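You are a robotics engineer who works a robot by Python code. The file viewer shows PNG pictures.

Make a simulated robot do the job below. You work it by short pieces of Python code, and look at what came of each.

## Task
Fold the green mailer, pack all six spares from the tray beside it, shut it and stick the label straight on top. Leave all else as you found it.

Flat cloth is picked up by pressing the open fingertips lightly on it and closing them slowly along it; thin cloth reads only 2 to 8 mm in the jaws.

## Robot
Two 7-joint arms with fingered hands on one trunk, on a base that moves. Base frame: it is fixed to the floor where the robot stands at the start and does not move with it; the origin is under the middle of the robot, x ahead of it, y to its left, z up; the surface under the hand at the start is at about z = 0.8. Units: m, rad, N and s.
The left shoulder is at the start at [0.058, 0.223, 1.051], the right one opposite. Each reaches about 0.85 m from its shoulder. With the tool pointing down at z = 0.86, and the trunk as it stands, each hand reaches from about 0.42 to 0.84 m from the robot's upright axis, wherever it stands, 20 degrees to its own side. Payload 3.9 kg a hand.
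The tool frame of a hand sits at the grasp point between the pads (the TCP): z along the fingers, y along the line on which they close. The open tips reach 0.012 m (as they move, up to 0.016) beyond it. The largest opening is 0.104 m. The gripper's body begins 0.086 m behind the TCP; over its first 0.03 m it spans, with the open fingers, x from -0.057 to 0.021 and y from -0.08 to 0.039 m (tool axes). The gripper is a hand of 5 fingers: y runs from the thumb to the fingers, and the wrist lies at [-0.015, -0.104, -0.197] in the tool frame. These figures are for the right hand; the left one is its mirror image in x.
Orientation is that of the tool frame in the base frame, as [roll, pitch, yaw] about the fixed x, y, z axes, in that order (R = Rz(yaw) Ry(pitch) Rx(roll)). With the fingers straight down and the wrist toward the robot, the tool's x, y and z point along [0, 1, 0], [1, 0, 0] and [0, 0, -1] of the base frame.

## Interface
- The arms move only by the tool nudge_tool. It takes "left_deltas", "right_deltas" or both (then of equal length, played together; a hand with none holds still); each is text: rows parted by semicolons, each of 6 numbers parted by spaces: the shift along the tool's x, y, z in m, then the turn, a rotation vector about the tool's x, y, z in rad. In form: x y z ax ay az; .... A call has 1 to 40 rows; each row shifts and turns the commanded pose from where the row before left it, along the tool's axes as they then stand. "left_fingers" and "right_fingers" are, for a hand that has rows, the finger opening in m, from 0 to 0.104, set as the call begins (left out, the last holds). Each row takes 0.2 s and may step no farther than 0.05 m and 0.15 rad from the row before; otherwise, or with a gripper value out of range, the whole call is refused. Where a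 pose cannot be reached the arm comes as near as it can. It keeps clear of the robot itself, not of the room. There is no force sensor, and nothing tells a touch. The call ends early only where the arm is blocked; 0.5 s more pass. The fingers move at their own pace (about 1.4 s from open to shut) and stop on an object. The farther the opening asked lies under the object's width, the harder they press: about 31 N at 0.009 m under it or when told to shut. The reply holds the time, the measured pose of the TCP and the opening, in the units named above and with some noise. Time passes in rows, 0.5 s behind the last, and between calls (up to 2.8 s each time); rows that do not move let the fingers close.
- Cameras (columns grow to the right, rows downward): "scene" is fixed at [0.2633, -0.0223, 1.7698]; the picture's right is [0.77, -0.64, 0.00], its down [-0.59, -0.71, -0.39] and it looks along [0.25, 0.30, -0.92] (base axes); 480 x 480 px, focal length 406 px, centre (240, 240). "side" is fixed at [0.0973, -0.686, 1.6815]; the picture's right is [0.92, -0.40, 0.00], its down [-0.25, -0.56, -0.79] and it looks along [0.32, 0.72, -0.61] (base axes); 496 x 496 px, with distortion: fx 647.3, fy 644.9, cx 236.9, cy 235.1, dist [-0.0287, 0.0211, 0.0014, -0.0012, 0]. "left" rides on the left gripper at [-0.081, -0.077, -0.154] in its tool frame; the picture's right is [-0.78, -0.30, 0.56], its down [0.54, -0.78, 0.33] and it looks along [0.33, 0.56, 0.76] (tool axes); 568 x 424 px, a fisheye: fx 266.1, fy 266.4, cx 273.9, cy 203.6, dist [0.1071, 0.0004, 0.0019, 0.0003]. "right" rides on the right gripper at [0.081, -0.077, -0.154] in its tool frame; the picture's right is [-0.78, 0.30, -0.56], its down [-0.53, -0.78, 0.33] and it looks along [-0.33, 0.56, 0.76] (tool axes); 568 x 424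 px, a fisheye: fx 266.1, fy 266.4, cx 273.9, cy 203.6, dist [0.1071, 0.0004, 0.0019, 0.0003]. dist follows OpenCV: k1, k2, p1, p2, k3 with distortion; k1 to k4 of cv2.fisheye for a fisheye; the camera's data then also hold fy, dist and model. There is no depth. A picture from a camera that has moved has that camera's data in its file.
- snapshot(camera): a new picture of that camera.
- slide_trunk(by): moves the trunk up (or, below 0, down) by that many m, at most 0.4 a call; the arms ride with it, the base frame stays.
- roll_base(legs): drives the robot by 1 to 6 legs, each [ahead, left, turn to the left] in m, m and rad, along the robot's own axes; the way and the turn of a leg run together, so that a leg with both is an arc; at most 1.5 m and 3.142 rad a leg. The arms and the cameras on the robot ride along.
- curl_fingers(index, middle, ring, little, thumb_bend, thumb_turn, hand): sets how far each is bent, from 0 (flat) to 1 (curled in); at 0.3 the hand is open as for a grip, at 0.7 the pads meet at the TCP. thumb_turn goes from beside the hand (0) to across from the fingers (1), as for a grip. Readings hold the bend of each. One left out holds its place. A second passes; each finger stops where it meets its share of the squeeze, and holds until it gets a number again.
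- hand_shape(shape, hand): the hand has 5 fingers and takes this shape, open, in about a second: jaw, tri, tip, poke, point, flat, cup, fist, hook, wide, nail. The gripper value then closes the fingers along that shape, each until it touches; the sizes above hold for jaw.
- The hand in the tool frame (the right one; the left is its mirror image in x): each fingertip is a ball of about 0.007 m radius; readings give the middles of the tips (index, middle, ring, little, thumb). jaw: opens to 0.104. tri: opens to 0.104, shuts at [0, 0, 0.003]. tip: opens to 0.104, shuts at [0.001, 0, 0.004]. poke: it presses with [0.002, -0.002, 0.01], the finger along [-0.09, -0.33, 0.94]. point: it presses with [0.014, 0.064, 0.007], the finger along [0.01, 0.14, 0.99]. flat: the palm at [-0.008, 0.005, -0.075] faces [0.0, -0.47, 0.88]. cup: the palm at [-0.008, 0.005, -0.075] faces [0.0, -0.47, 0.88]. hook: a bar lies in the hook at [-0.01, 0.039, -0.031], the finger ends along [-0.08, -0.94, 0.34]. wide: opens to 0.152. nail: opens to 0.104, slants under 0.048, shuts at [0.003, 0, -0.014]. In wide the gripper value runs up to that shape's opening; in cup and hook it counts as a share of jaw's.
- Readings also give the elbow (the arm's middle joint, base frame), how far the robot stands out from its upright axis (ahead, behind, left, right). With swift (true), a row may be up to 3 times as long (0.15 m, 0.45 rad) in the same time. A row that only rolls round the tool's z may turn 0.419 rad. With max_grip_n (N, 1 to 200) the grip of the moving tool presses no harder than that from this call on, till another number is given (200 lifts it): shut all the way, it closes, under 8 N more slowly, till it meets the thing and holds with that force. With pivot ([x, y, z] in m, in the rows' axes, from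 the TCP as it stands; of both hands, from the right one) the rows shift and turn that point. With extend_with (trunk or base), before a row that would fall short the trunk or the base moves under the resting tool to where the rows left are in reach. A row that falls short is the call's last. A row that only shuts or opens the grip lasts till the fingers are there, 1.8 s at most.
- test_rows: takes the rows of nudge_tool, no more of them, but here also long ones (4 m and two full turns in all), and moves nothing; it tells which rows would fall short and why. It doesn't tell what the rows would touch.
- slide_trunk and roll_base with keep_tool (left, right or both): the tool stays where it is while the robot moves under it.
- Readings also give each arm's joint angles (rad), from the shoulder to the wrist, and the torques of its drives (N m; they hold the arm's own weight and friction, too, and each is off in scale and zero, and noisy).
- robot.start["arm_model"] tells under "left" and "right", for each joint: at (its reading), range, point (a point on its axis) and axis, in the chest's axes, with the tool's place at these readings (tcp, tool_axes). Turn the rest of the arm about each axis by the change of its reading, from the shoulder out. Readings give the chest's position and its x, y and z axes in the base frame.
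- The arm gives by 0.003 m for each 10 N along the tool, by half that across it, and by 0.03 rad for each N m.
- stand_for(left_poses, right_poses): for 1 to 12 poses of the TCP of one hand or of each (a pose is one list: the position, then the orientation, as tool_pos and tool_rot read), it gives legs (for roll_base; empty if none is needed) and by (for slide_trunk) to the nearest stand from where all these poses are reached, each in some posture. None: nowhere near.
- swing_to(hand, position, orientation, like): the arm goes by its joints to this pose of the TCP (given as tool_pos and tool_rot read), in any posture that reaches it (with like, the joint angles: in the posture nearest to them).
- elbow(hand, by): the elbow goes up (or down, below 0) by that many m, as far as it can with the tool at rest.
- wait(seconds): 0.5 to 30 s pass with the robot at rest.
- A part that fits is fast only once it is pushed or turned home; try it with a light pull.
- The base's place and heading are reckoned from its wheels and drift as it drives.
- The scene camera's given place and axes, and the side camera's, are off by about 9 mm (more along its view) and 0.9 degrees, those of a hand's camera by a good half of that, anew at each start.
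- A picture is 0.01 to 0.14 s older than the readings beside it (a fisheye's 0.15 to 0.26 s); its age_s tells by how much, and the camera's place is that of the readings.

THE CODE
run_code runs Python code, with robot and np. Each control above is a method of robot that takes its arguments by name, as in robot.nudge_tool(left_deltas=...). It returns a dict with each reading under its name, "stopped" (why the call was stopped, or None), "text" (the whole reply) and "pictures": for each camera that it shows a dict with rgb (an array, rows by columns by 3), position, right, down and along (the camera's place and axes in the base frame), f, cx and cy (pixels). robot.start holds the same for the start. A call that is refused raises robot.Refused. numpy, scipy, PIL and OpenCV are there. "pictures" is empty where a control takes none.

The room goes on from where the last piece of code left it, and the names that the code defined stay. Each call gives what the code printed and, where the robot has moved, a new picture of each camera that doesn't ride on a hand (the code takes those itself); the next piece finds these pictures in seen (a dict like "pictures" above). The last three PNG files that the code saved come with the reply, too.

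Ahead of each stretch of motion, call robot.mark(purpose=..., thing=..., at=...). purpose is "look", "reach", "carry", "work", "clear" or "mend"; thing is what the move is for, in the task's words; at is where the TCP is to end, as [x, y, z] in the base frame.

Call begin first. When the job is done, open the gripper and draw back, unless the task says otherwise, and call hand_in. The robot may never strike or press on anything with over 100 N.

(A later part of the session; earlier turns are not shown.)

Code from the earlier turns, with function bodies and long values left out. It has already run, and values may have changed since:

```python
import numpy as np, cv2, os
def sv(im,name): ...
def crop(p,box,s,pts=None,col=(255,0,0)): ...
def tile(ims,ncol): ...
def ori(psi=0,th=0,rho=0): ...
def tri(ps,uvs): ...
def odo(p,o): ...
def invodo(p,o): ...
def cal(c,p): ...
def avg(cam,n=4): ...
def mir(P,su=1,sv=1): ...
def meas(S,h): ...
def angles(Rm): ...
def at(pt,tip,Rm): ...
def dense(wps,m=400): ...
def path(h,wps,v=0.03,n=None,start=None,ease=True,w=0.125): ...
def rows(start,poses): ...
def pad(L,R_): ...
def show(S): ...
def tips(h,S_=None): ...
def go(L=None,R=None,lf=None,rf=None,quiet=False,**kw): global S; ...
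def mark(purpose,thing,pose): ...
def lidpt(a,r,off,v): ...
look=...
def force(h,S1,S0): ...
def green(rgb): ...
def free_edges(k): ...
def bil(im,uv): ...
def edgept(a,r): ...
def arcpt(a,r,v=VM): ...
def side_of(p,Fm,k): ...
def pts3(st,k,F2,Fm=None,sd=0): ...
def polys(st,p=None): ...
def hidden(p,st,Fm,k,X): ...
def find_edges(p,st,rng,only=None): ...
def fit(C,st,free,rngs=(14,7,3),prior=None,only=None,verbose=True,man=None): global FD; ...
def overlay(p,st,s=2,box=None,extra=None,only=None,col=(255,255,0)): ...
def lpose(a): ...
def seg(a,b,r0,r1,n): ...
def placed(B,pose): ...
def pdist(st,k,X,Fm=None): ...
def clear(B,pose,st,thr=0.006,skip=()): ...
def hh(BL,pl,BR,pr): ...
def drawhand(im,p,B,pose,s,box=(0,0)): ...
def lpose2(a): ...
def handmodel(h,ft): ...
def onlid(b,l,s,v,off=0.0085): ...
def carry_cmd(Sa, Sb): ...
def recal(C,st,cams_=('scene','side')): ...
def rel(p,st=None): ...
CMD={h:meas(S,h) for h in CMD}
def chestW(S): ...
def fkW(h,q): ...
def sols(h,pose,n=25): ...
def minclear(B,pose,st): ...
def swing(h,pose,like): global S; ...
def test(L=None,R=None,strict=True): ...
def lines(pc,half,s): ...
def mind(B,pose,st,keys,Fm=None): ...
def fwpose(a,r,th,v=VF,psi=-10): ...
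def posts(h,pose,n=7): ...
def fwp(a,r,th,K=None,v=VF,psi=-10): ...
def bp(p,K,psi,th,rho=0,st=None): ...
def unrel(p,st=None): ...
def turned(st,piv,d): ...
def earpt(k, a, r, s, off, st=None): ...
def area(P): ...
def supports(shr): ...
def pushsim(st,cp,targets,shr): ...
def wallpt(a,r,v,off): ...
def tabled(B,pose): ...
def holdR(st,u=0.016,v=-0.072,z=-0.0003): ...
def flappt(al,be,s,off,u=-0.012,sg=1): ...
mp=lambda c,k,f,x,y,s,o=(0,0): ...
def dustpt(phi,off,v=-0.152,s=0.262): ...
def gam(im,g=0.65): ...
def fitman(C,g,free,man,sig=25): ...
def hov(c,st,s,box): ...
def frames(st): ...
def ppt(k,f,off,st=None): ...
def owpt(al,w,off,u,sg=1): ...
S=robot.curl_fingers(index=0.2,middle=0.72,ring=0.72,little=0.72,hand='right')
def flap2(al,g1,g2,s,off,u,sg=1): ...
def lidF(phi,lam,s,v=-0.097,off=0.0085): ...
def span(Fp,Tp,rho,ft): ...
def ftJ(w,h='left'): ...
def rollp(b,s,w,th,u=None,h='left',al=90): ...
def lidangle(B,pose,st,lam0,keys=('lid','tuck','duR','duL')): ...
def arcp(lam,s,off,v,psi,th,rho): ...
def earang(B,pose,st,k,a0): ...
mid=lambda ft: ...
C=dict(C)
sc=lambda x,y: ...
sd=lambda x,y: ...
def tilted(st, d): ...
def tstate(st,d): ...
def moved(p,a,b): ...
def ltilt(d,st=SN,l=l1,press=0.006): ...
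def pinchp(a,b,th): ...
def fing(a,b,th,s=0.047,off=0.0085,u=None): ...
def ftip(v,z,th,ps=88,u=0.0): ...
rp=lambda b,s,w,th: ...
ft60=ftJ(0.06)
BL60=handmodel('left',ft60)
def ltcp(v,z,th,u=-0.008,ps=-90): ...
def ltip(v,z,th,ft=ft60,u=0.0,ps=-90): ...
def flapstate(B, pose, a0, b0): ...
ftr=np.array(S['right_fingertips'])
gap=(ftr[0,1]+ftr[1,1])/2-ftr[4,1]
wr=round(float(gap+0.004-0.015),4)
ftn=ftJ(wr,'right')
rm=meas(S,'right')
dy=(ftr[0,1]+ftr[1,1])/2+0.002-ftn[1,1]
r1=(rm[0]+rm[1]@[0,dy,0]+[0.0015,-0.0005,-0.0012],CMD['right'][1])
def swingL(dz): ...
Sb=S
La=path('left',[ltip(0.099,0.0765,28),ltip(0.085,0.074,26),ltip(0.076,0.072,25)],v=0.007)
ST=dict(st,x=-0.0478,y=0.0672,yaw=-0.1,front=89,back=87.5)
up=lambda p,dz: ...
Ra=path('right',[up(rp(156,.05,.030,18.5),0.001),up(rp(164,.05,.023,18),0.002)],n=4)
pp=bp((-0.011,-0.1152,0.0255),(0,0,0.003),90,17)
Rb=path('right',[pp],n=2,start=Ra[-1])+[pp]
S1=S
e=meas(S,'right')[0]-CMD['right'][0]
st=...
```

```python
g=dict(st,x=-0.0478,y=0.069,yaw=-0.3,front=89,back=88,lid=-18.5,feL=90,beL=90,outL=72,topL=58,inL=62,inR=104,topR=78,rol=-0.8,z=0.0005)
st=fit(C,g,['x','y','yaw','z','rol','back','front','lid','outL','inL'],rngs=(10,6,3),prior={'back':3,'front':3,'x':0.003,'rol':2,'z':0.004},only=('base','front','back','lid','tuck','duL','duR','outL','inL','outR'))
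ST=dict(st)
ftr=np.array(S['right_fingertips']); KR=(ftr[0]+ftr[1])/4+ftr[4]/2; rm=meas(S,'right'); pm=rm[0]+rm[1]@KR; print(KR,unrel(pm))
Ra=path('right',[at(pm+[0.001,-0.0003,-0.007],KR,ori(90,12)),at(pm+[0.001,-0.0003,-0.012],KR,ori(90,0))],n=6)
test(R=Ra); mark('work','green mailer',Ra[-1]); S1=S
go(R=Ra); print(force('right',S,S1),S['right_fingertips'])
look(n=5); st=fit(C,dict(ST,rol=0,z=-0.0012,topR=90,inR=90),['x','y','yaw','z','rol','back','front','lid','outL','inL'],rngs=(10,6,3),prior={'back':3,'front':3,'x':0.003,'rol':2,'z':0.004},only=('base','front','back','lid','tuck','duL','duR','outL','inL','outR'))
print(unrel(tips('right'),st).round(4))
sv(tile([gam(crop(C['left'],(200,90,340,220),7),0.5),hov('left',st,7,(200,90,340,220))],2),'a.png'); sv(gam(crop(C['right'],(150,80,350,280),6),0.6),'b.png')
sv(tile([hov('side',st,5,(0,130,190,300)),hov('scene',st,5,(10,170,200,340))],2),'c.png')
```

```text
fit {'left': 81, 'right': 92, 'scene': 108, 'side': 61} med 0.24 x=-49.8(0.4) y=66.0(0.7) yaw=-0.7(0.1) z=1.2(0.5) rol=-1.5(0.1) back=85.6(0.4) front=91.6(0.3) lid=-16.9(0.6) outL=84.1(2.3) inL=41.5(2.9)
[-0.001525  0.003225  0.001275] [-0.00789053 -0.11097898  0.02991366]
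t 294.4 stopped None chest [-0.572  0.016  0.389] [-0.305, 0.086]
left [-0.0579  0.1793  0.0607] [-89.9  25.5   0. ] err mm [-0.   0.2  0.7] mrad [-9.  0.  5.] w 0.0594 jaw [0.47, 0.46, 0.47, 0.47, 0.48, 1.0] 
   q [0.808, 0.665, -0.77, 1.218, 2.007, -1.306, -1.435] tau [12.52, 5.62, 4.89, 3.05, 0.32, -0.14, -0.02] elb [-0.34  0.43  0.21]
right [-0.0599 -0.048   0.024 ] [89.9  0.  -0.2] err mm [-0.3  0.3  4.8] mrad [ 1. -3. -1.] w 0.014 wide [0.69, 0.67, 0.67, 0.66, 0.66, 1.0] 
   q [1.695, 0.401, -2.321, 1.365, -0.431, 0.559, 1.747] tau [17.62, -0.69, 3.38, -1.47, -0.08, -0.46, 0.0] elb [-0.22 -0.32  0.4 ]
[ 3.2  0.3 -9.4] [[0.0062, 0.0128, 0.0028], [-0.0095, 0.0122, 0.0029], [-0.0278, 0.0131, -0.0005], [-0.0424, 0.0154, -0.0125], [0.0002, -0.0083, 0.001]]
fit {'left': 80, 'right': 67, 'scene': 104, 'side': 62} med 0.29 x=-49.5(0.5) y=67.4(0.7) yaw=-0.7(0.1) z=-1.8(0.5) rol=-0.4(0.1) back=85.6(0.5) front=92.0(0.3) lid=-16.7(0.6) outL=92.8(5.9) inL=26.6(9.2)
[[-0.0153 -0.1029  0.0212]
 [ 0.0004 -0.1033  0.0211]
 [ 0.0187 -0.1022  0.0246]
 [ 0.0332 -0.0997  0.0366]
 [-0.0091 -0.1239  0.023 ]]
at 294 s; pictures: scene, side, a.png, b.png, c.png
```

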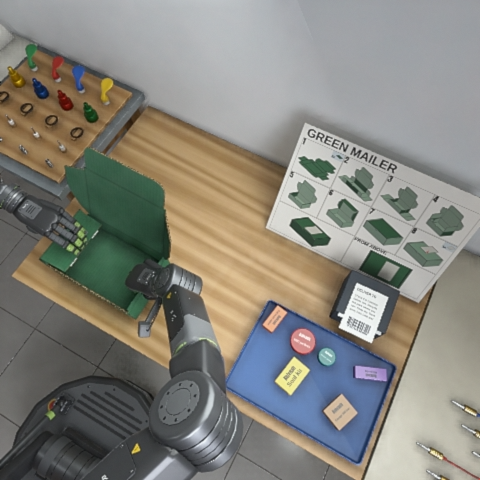

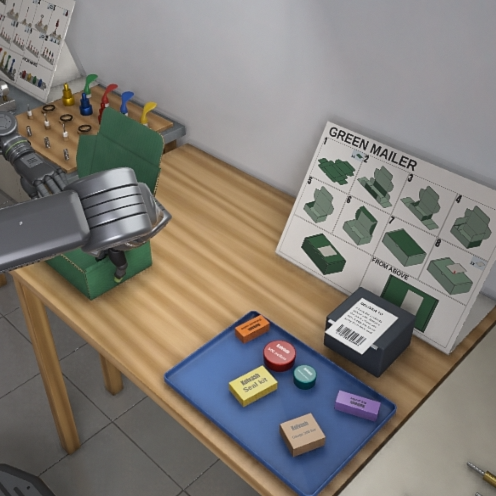

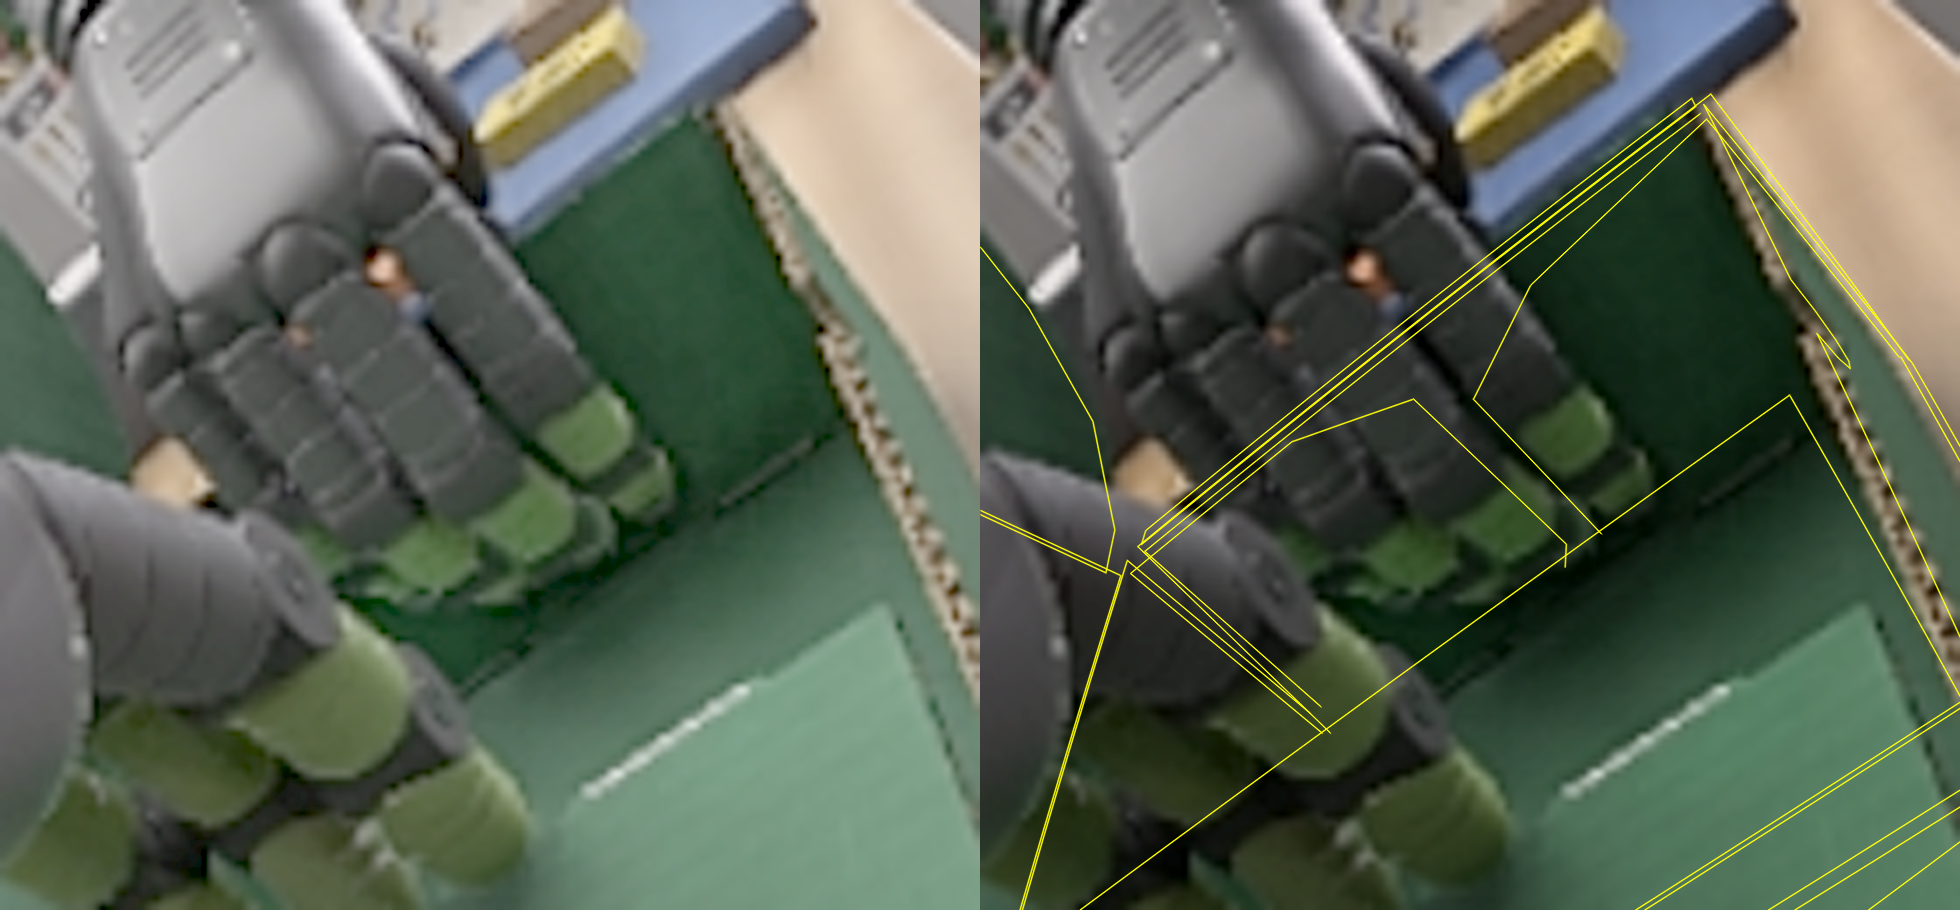

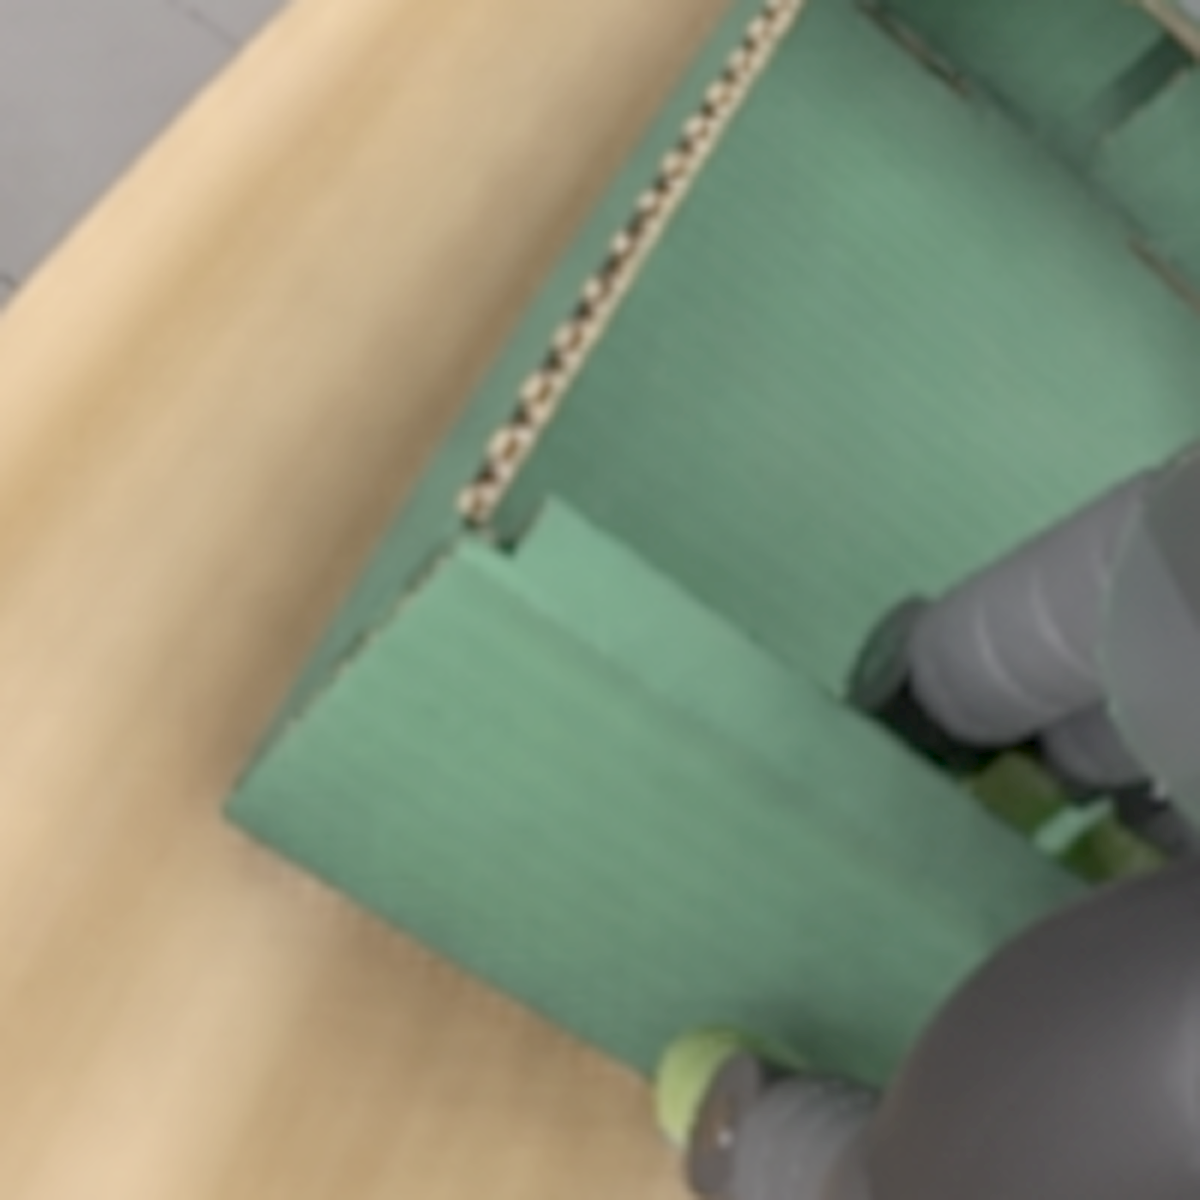

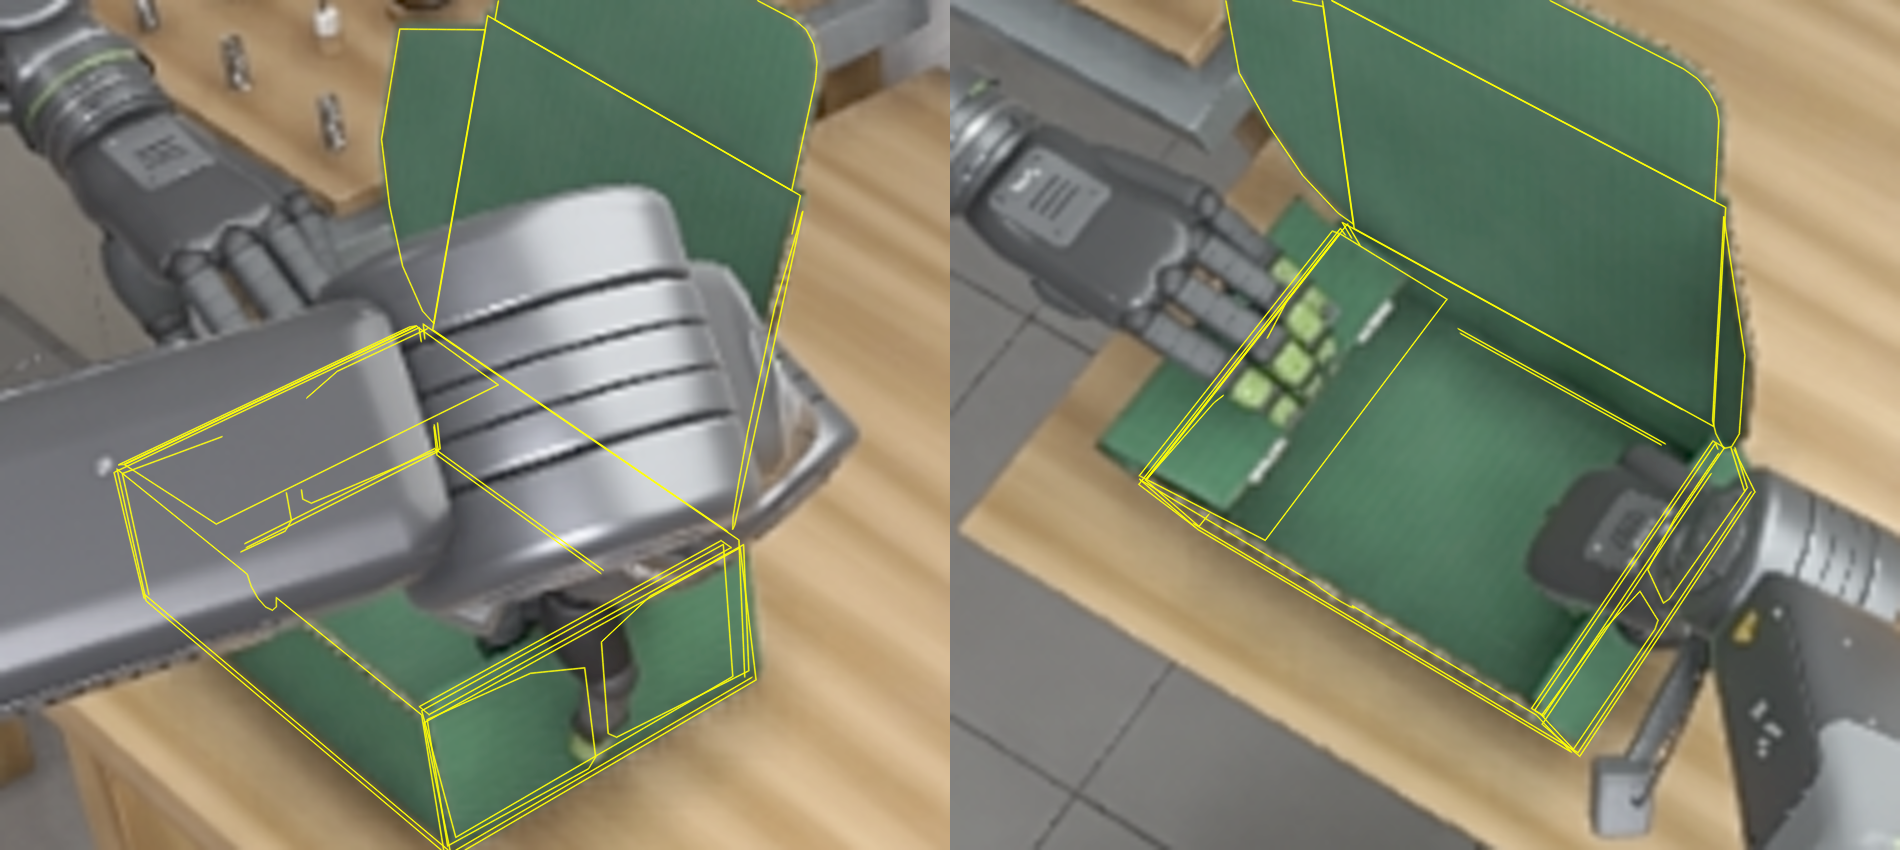

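```python
ST=dict(st,x=-0.0482,y=0.0665,yaw=-0.7,z=-0.0012,rol=0,front=89.5,back=87.5,lid=-18.5,outL=72,topL=58,inL=62,feL=86,beL=86,outR=90,topR=90,inR=90)
C8={c:cal(c,avg(c,12)) for c in('left','right')}
man=[mp('left','inL',(-0.0705,0.266),886,603,7,(200,90)),mp('scene','inL',(-0.0705,0.266),1228-950,512,5,(10,170)),mp('scene','outL',(-0.0775,0.19),1100-950,443,5,(10,170)),mp('scene','outL',(0.0775,0.19),1298-950,199,5,(10,170))]
g=fitman(C,ST,['outL','topL','inL'],man,sig=8)
print(flap2(g['outL'],g['topL'],g['inL'],0.0693,0,0,1).round(4),unrel(tips('left')).round(4))
for s in(.048,.052,.056,.06): print(s,flap2(g['outL'],g['topL'],g['inL'],s,0.0085,0,1).round(4))
sv(tile([gam(crop(C8['left'],(255,140,325,200),14),0.42),gam(crop(C8['left'],(260,95,330,155),14),0.45)],2),'a.png')
sv(tile([gam(crop(C8['right'],(210,145,280,205),14),0.7),gam(overlay(C8['right'],g,14,(210,145,280,205)),0.7)],2),'b.png')
sv(tile([hov('left',g,2,None),hov('right',g,2,None)],2),'c.png')
```

```text
[3.5 0.9 2.7 0.8] {'outL': 68.189, 'topL': 56.24, 'inL': 61.143}
[0.     0.0723 0.0652] [[-0.0171  0.0774  0.073 ]
 [ 0.0003  0.0766  0.0737]
 [ 0.0172  0.0793  0.0773]
 [ 0.0315  0.0844  0.0863]
 [-0.0116  0.1449  0.0418]]
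0.048 [0.     0.0927 0.0757]
0.052 [0.     0.0887 0.0753]
0.056 [0.     0.0847 0.0749]
0.06 [0.     0.0807 0.0745]
at 294 s; pictures: a.png, b.png
```

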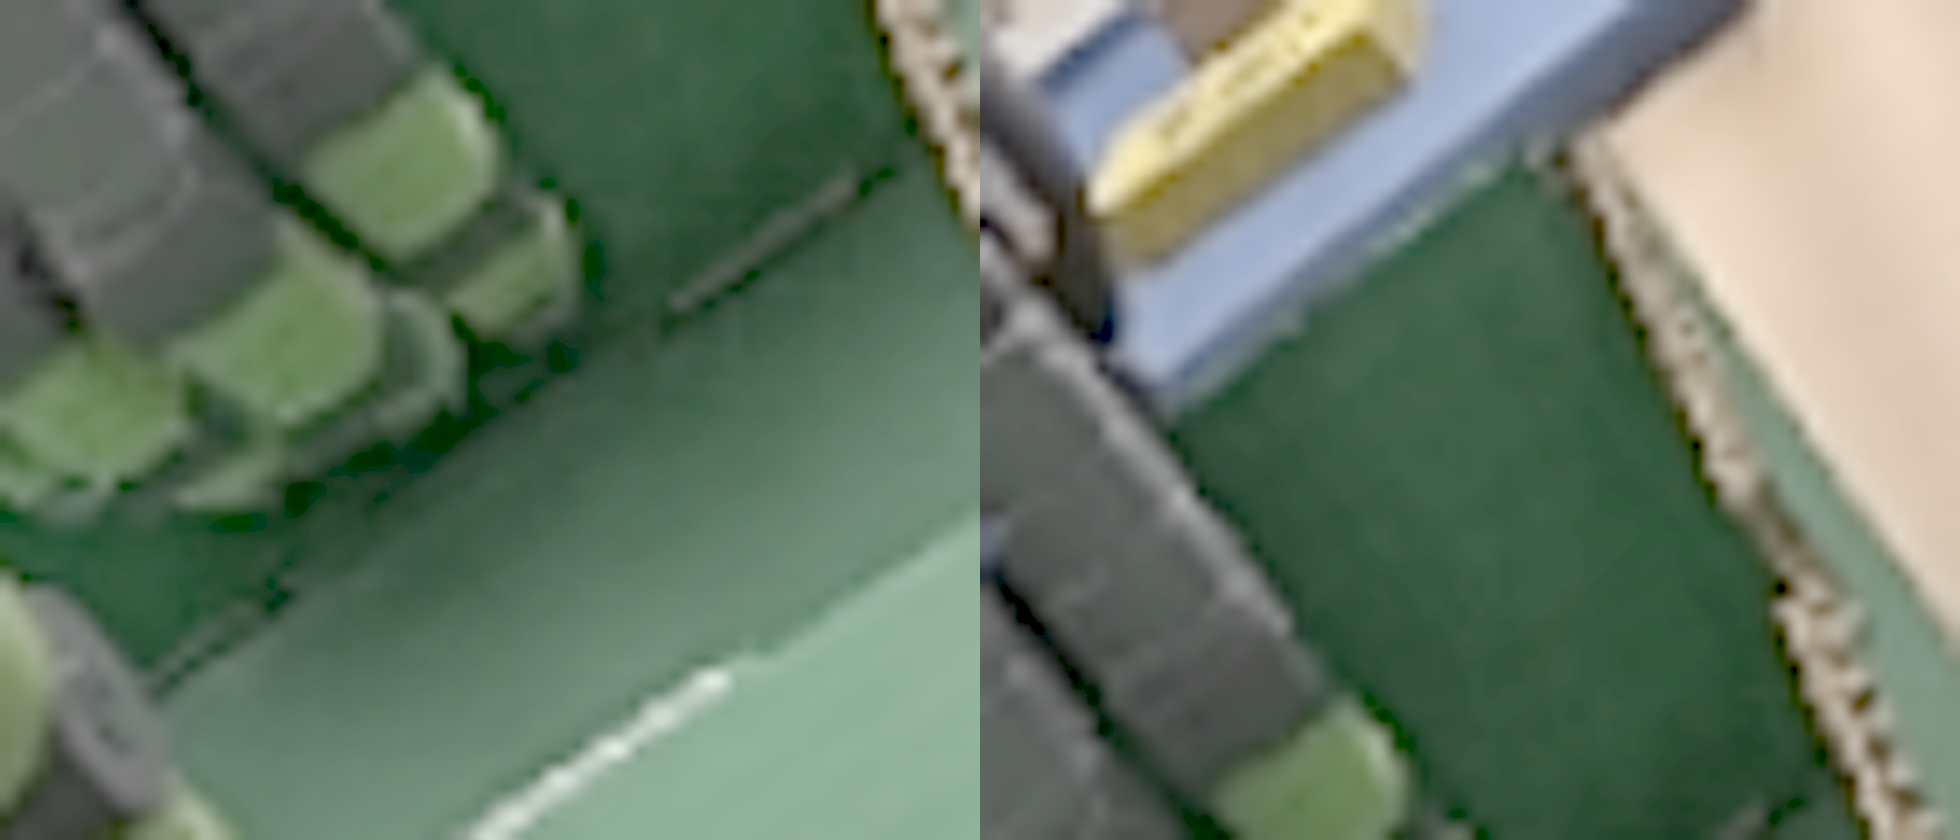

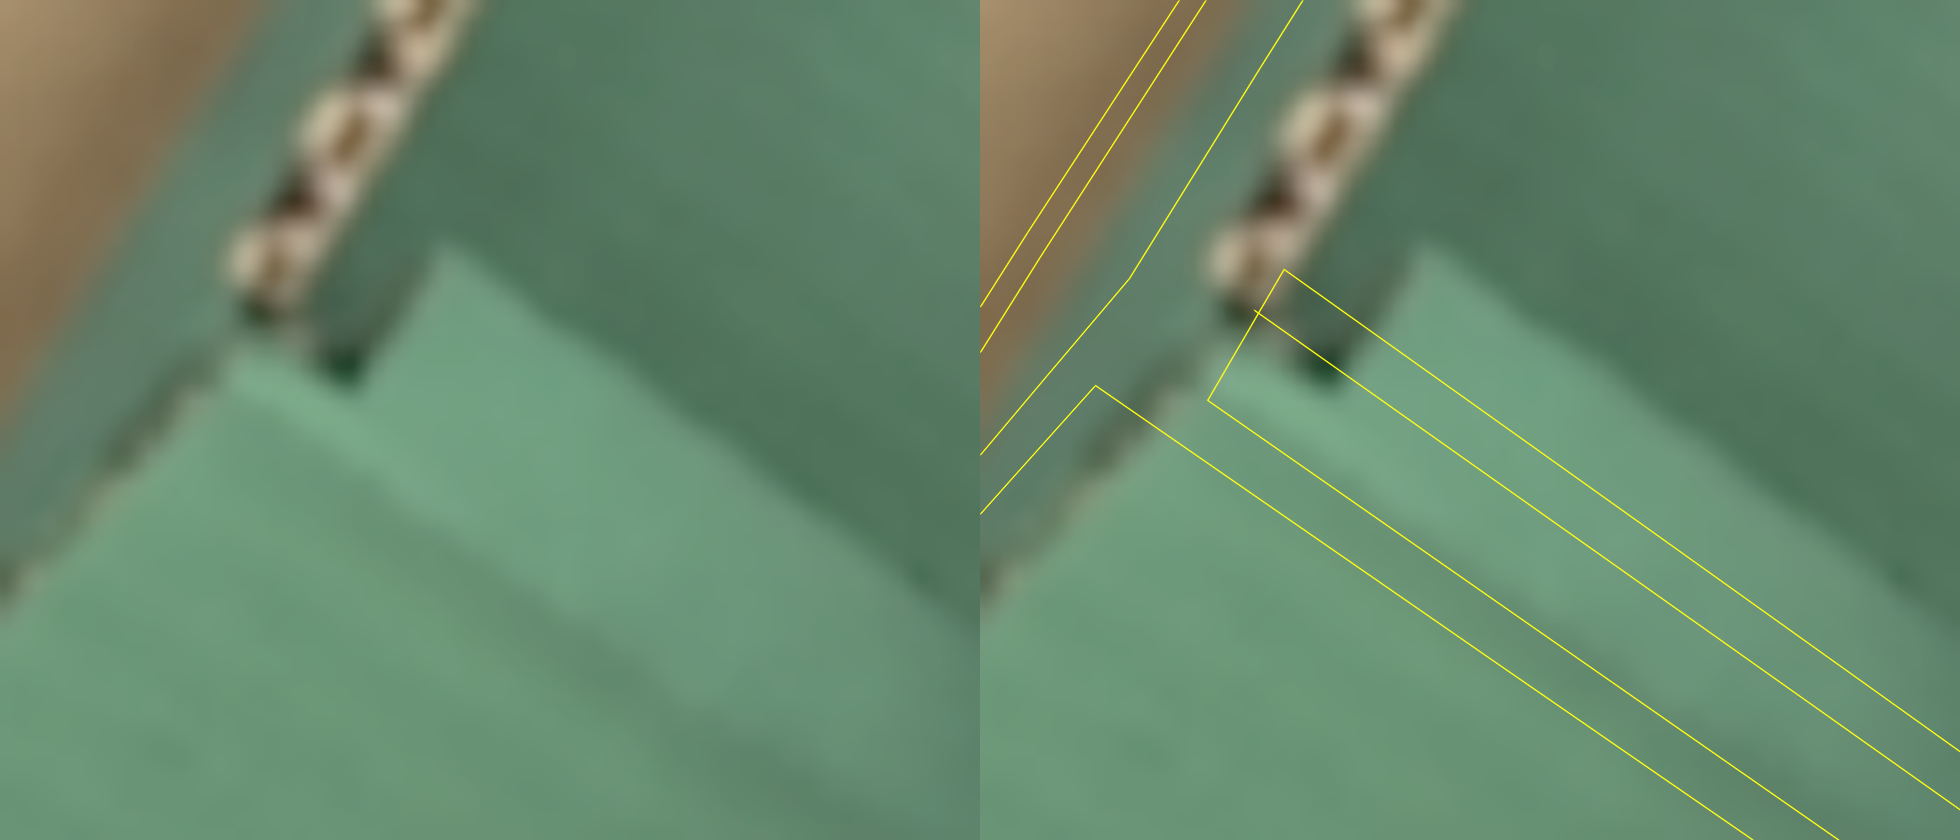

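```python
ST=dict(g,x=-0.0478,y=0.0668,yaw=-0.3)
lp=lambda b,s,w,th,al=90:rollp(b,s,w,th,0.0,'left',al)
La=path('left',[lp(113,.062,.064,25,79),lp(117,.060,.064,24,88),lp(126,.058,.064,23.5)],v=0.008,ease=False)
Lb=path('left',[lp(134,.057,.054,22.5),lp(142,.055,.047,21.5)],n=3,start=La[-1])
Lc=path('left',[up(lp(154,.052,.033,19),0.002),up(lp(164,.05,.023,18),0.003)],n=4,start=Lb[-1])
pl=bp((-0.011,0.1150,0.0245),(0,0,0.003),-90,17); Ld=path('left',[pl],n=2,start=Lc[-1])+[pl]
for p in La+Lb+Lc+Ld: print(unrel(p[0]).round(4),end='')
print(unrel(La[-1][0]+La[-1][1]@ftJ(.064)[4]).round(4))
test(L=La+Lb+Lc+Ld); mark('work','green mailer',pl); S1=S
def err(h): return meas(S,h)[0]-CMD[h][0]
for Lx,w,gN in((La,0.064,12),(Lb,0.047,12),(Lc,0.023,12),(Ld,0.0,16)):
    go(L=Lx,lf=w,quiet=True,max_grip_n=gN); print(w,err('left').round(4),S['left_gripper_width'],force('left',S,S1),unrel(tips('left'))[[1,4]].round(4).tolist())
    if abs(err('left')[2])>0.0055: break
show(S); print(S['left_fingertips'])
look(n=5); st=fit(C,dict(ST,outL=90,topL=80,inL=100),['x','y','yaw','z','rol','back','front','lid'],rngs=(10,6,3),prior={'back':3,'front':3,'x':0.003,'rol':2,'z':0.004},only=('base','front','back','lid','tuck','duL','duR','outL','outR'))
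print(unrel(tips('left'),st).round(4))
sv(tile([gam(crop(C['right'],(240,50,380,180),7),0.5),hov('right',st,7,(240,50,380,180))],2),'a.png'); sv(tile([gam(crop(C['left'],(220,110,420,310),5),0.6),hov('left',st,5,(220,110,420,310))],2),'b.png')
```

```text
[-0.0109  0.1051  0.0584][-0.011   0.0989  0.0544][-0.011   0.0949  0.0481][-0.011   0.0944  0.0408][-0.011   0.0975  0.0341][-0.011   0.0977  0.031 ][-0.011   0.0987  0.0284][-0.011   0.1011  0.0265][-0.011   0.1017  0.0265][-0.011   0.1032  0.0266][-0.011   0.1053  0.0266][-0.011   0.1087  0.0269][-0.011   0.1123  0.0271][-0.011   0.1159  0.0274][-0.011   0.1159  0.0274][-0.011   0.1332  0.0159]
0.064 [-0.0005  0.0003  0.0019] 0.0658 [0.6 0.1 1.2] [[-0.0007, 0.0593, 0.0487], [-0.0117, 0.1325, 0.0183]]
0.047 [-0.0004  0.0002  0.0049] 0.0558 [ 1.4  1.7 -0.7] [[-0.0009, 0.0642, 0.0415], [-0.0113, 0.1297, 0.017]]
0.023 [-0.0012 -0.0032  0.0016] 0.0537 [0.2 7.5 1.7] [[-0.0015, 0.0678, 0.0364], [-0.0114, 0.1333, 0.0164]]
0.0 [-0.0011  0.0034 -0.0005] 0.0271 [ 0.5 -4.3  3.9] [[-0.0022, 0.0999, 0.0303], [-0.0137, 0.1287, 0.0247]]
t 299.5 stopped None chest [-0.57   0.016  0.389] [-0.305, 0.086]
left [-0.0593  0.1861  0.0269] [-90.2  16.9  -0.1] err mm [-1.1  3.4 -0.5] mrad [1. 2. 1.] w 0.0271 jaw [0.67, 0.62, 0.55, 0.61, 0.62, 1.0] 
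   q [0.84, 0.663, -0.864, 1.22, 1.895, -1.265, -1.4] tau [14.5, 2.76, 6.07, 4.57, 1.61, 0.2, 0.02] elb [-0.33  0.43  0.21]
right [-0.059  -0.0461  0.0237] [90.  -0.1 -0.2] err mm [0.6 2.2 4.5] mrad [-2. -4. -0.] w 0.0105 wide [0.67, 0.68, 0.67, 0.66, 0.67, 1.0] 
   q [1.7, 0.401, -2.323, 1.368, -0.433, 0.555, 1.747] tau [17.13, -0.11, 3.26, -1.11, -0.01, -0.09, 0.03] elb [-0.22 -0.32  0.4 ]
[[-0.0053, 0.0144, 0.0014], [0.0099, 0.0195, 0.0024], [0.0272, 0.0282, -0.0005], [0.0419, 0.0212, -0.012], [-0.0016, -0.0097, -0.0007]]
fit {'left': 57, 'right': 50, 'scene': 100, 'side': 60} med 0.24 x=-45.3(0.6) y=69.3(0.7) yaw=-0.8(0.1) z=0.5(0.5) rol=0.7(0.2) back=88.5(0.6) front=89.0(0.4) lid=-19.4(0.7)
[[-0.0207  0.1024  0.0298]
 [-0.0054  0.0974  0.0303]
 [ 0.0119  0.0901  0.0355]
 [ 0.0266  0.1002  0.0445]
 [-0.0172  0.1261  0.0247]]
at 300 s; pictures: scene, side, a.png, b.png
```

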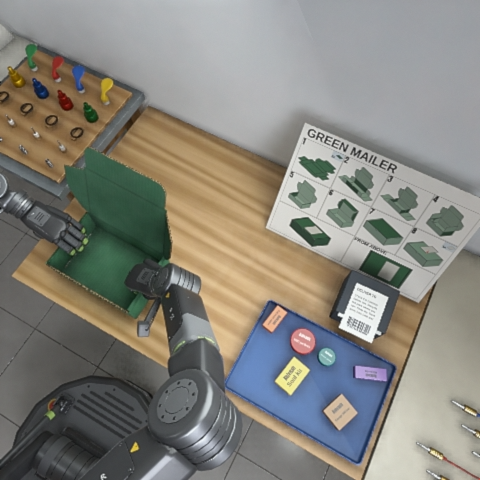

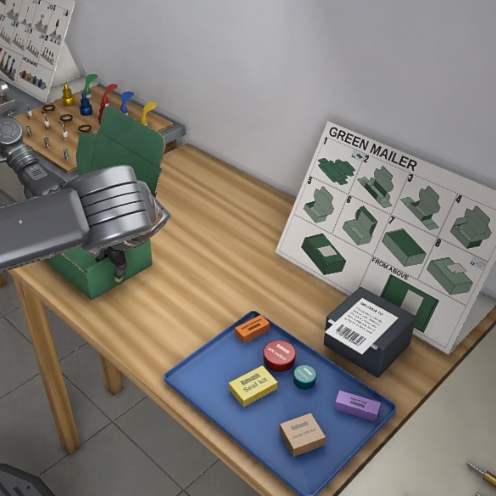

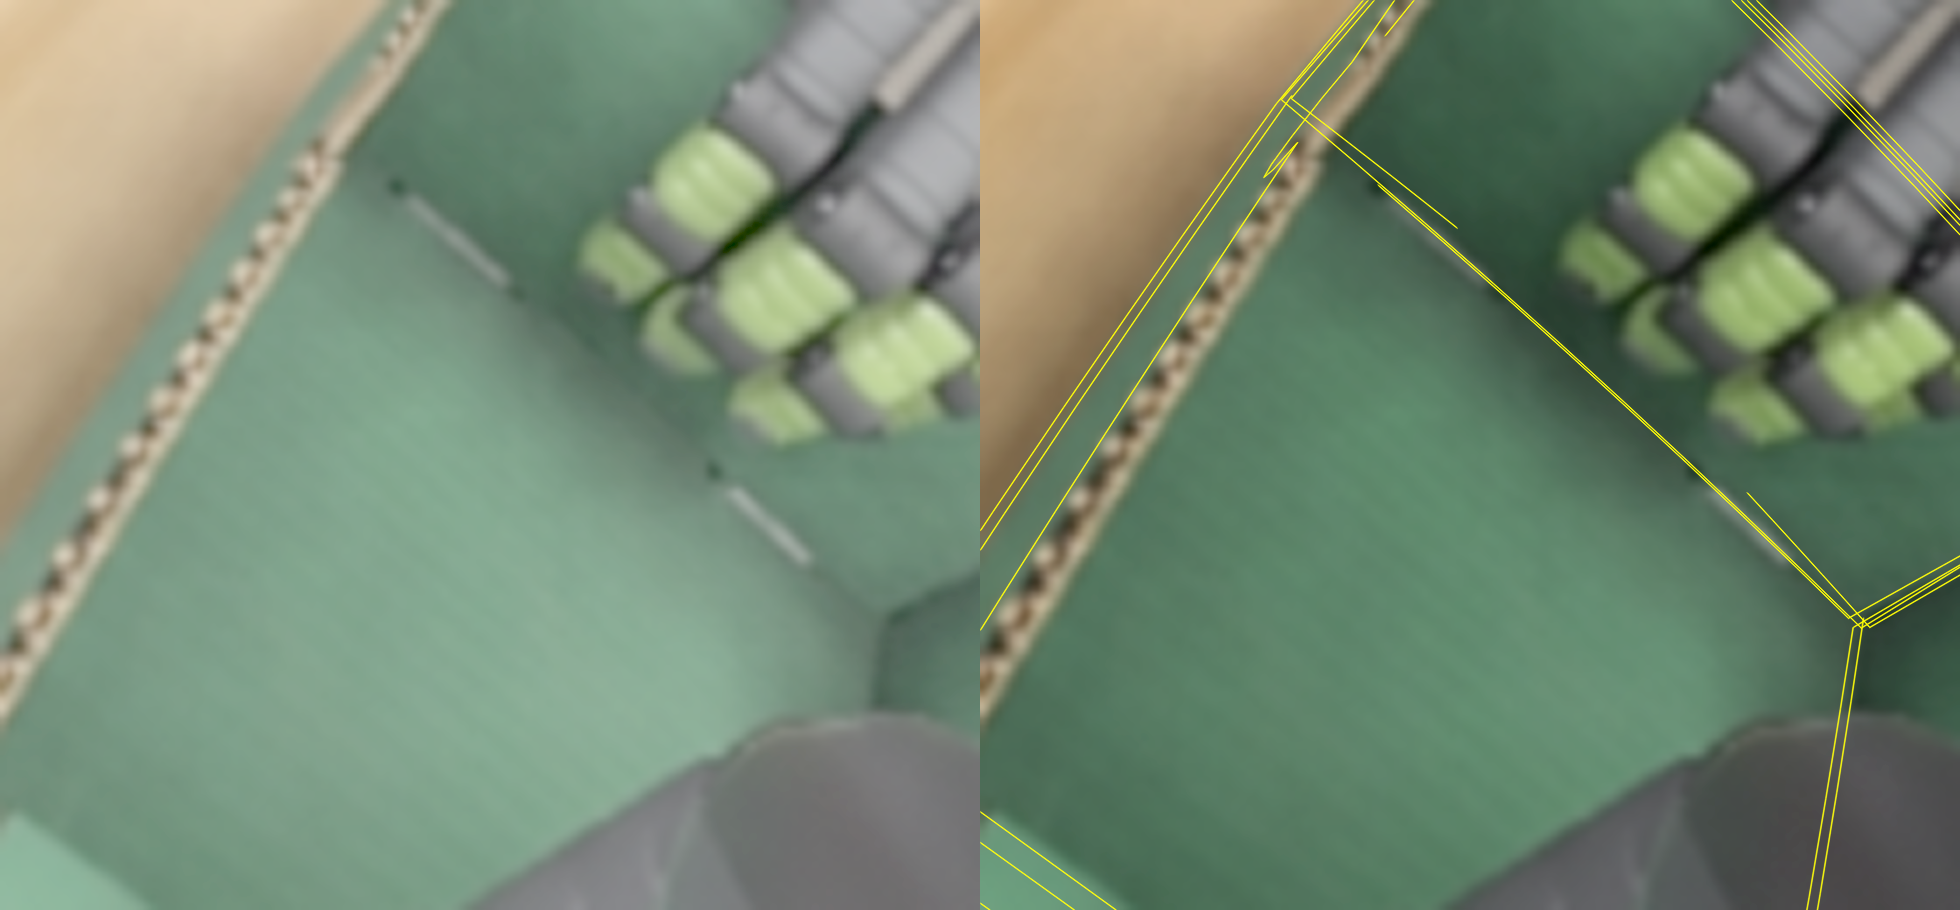

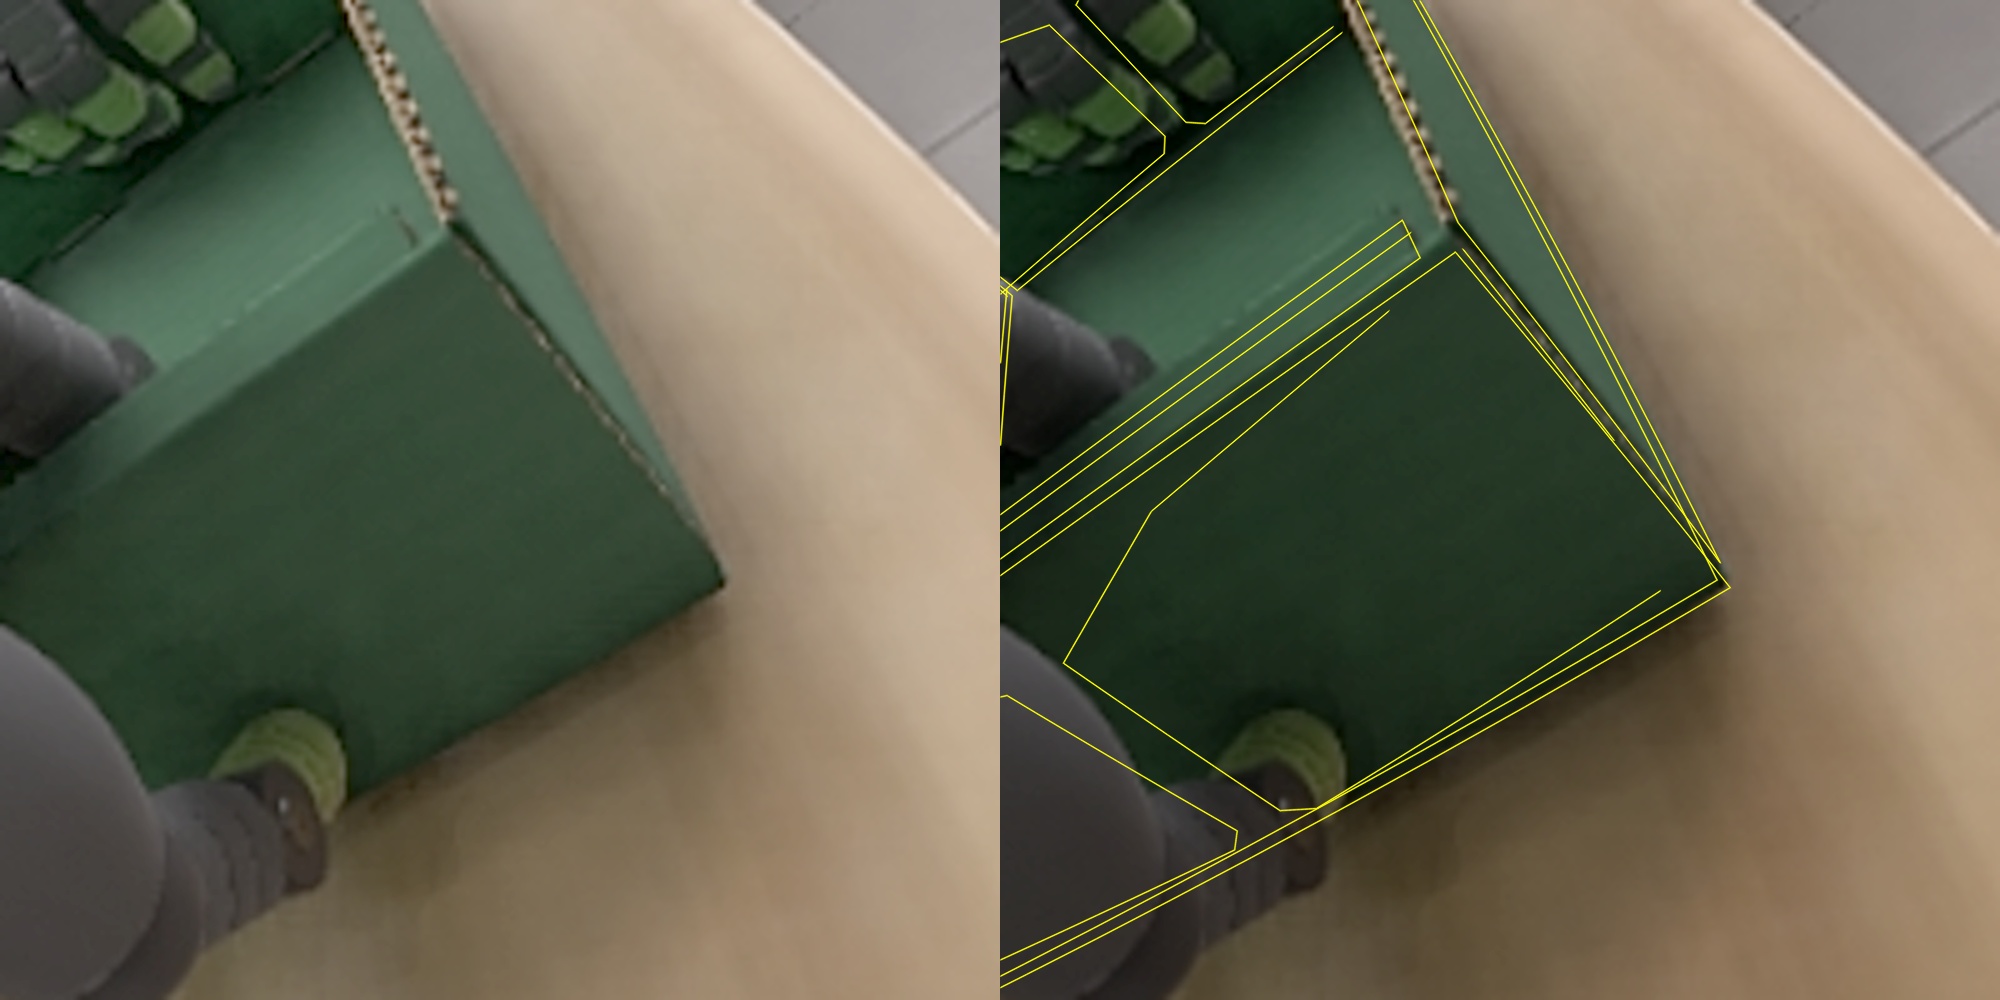

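```python
ST=dict(st)
lm=meas(S,'left'); l1=(lm[0]+[0.001,-0.002,-0.0005],CMD['left'][1])
La=path('left',[l1],n=1)+[l1]*2
KL=np.array([0.0015,0.002,0.001]); pm=l1[0]+l1[1]@KL
Lb=path('left',[at(pm+[0,0,-0.005],KL,ori(-90.5,12)),at(pm+[0,0,-0.010],KL,ori(-90.5,0))],n=6,start=l1)
test(L=La+Lb); mark('work','green mailer',Lb[-1]); S1=S
go(L=La,lf=0.0,max_grip_n=20,quiet=True); f=np.array(S['left_fingertips']); print(f[:,1],err('left').round(4),err('right').round(4))
if f[0,1]-f[4,1]<0.0245: go(L=Lb,quiet=True)
show(S); print(force('left',S,S1),S['left_fingertips'])
look(n=6); st=fit(C,dict(ST,outL=90,topL=90,inL=90,rol=0,z=-0.0012),['x','y','yaw','z','rol','back','front','lid'],rngs=(10,6,3),prior={'back':3,'front':3,'x':0.003,'rol':2,'z':0.004},only=('base','front','back','lid','tuck','duL','duR','outL','outR'))
print(unrel(tips('left'),st).round(4))
sv(tile([gam(crop(C['right'],(240,30,380,160),7),0.5),gam(crop(C['left'],(190,40,330,170),7),0.45)],2),'a.png'); sv(tile([gam(crop(C['left'],(220,110,420,310),5),0.6),hov('left',st,5,(220,110,420,310))],2),'b.png')
```

```text
[ 0.011   0.0114  0.0178  0.0168 -0.008 ] [-0.001   0.0036  0.0004] [0.0005 0.0005 0.0035]
t 302.4 stopped None chest [-0.571  0.016  0.388] [-0.305, 0.086]
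left [-0.059   0.1866  0.0252] [-90.4   0.4   0.2] err mm [-0.7  2.6  8.2] mrad [-7. -4.  2.] w 0.0117 jaw [0.69, 0.68, 0.67, 0.67, 0.67, 1.0] 
   q [0.946, 0.653, -1.002, 1.33, 1.637, -1.264, -1.154] tau [10.37, 2.39, 3.16, 2.05, -0.17, 0.21, -0.06] elb [-0.32  0.43  0.23]
right [-0.0592 -0.0479  0.0226] [90.  -0.2 -0.3] err mm [0.4 0.5 3.4] mrad [-4. -6. -0.] w 0.0111 wide [0.68, 0.68, 0.68, 0.66, 0.67, 1.0] 
   q [1.696, 0.398, -2.323, 1.363, -0.433, 0.557, 1.747] tau [17.3, -0.57, 3.23, -0.74, 0.11, 0.12, 0.1] elb [-0.22 -0.32  0.41]
[  2.9   0.9 -11.9] [[-0.0056, 0.0096, 0.0036], [0.0115, 0.0112, 0.0024], [0.0278, 0.0124, 0.0], [0.0417, 0.0145, -0.0118], [-0.0007, -0.0078, 0.0003]]
fit {'left': 38, 'right': 51, 'scene': 101, 'side': 62} med 0.32 x=-44.7(0.6) y=68.9(0.7) yaw=-0.9(0.1) z=-2.7(0.6) rol=-0.0(0.2) back=88.8(0.6) front=88.8(0.5) lid=-19.7(0.7)
[[-0.0216  0.1077  0.0216]
 [-0.0045  0.1063  0.0229]
 [ 0.0118  0.1053  0.0254]
 [ 0.0257  0.1033  0.0373]
 [-0.0169  0.1252  0.0248]]
at 302 s; pictures: scene, side, a.png, b.png
```

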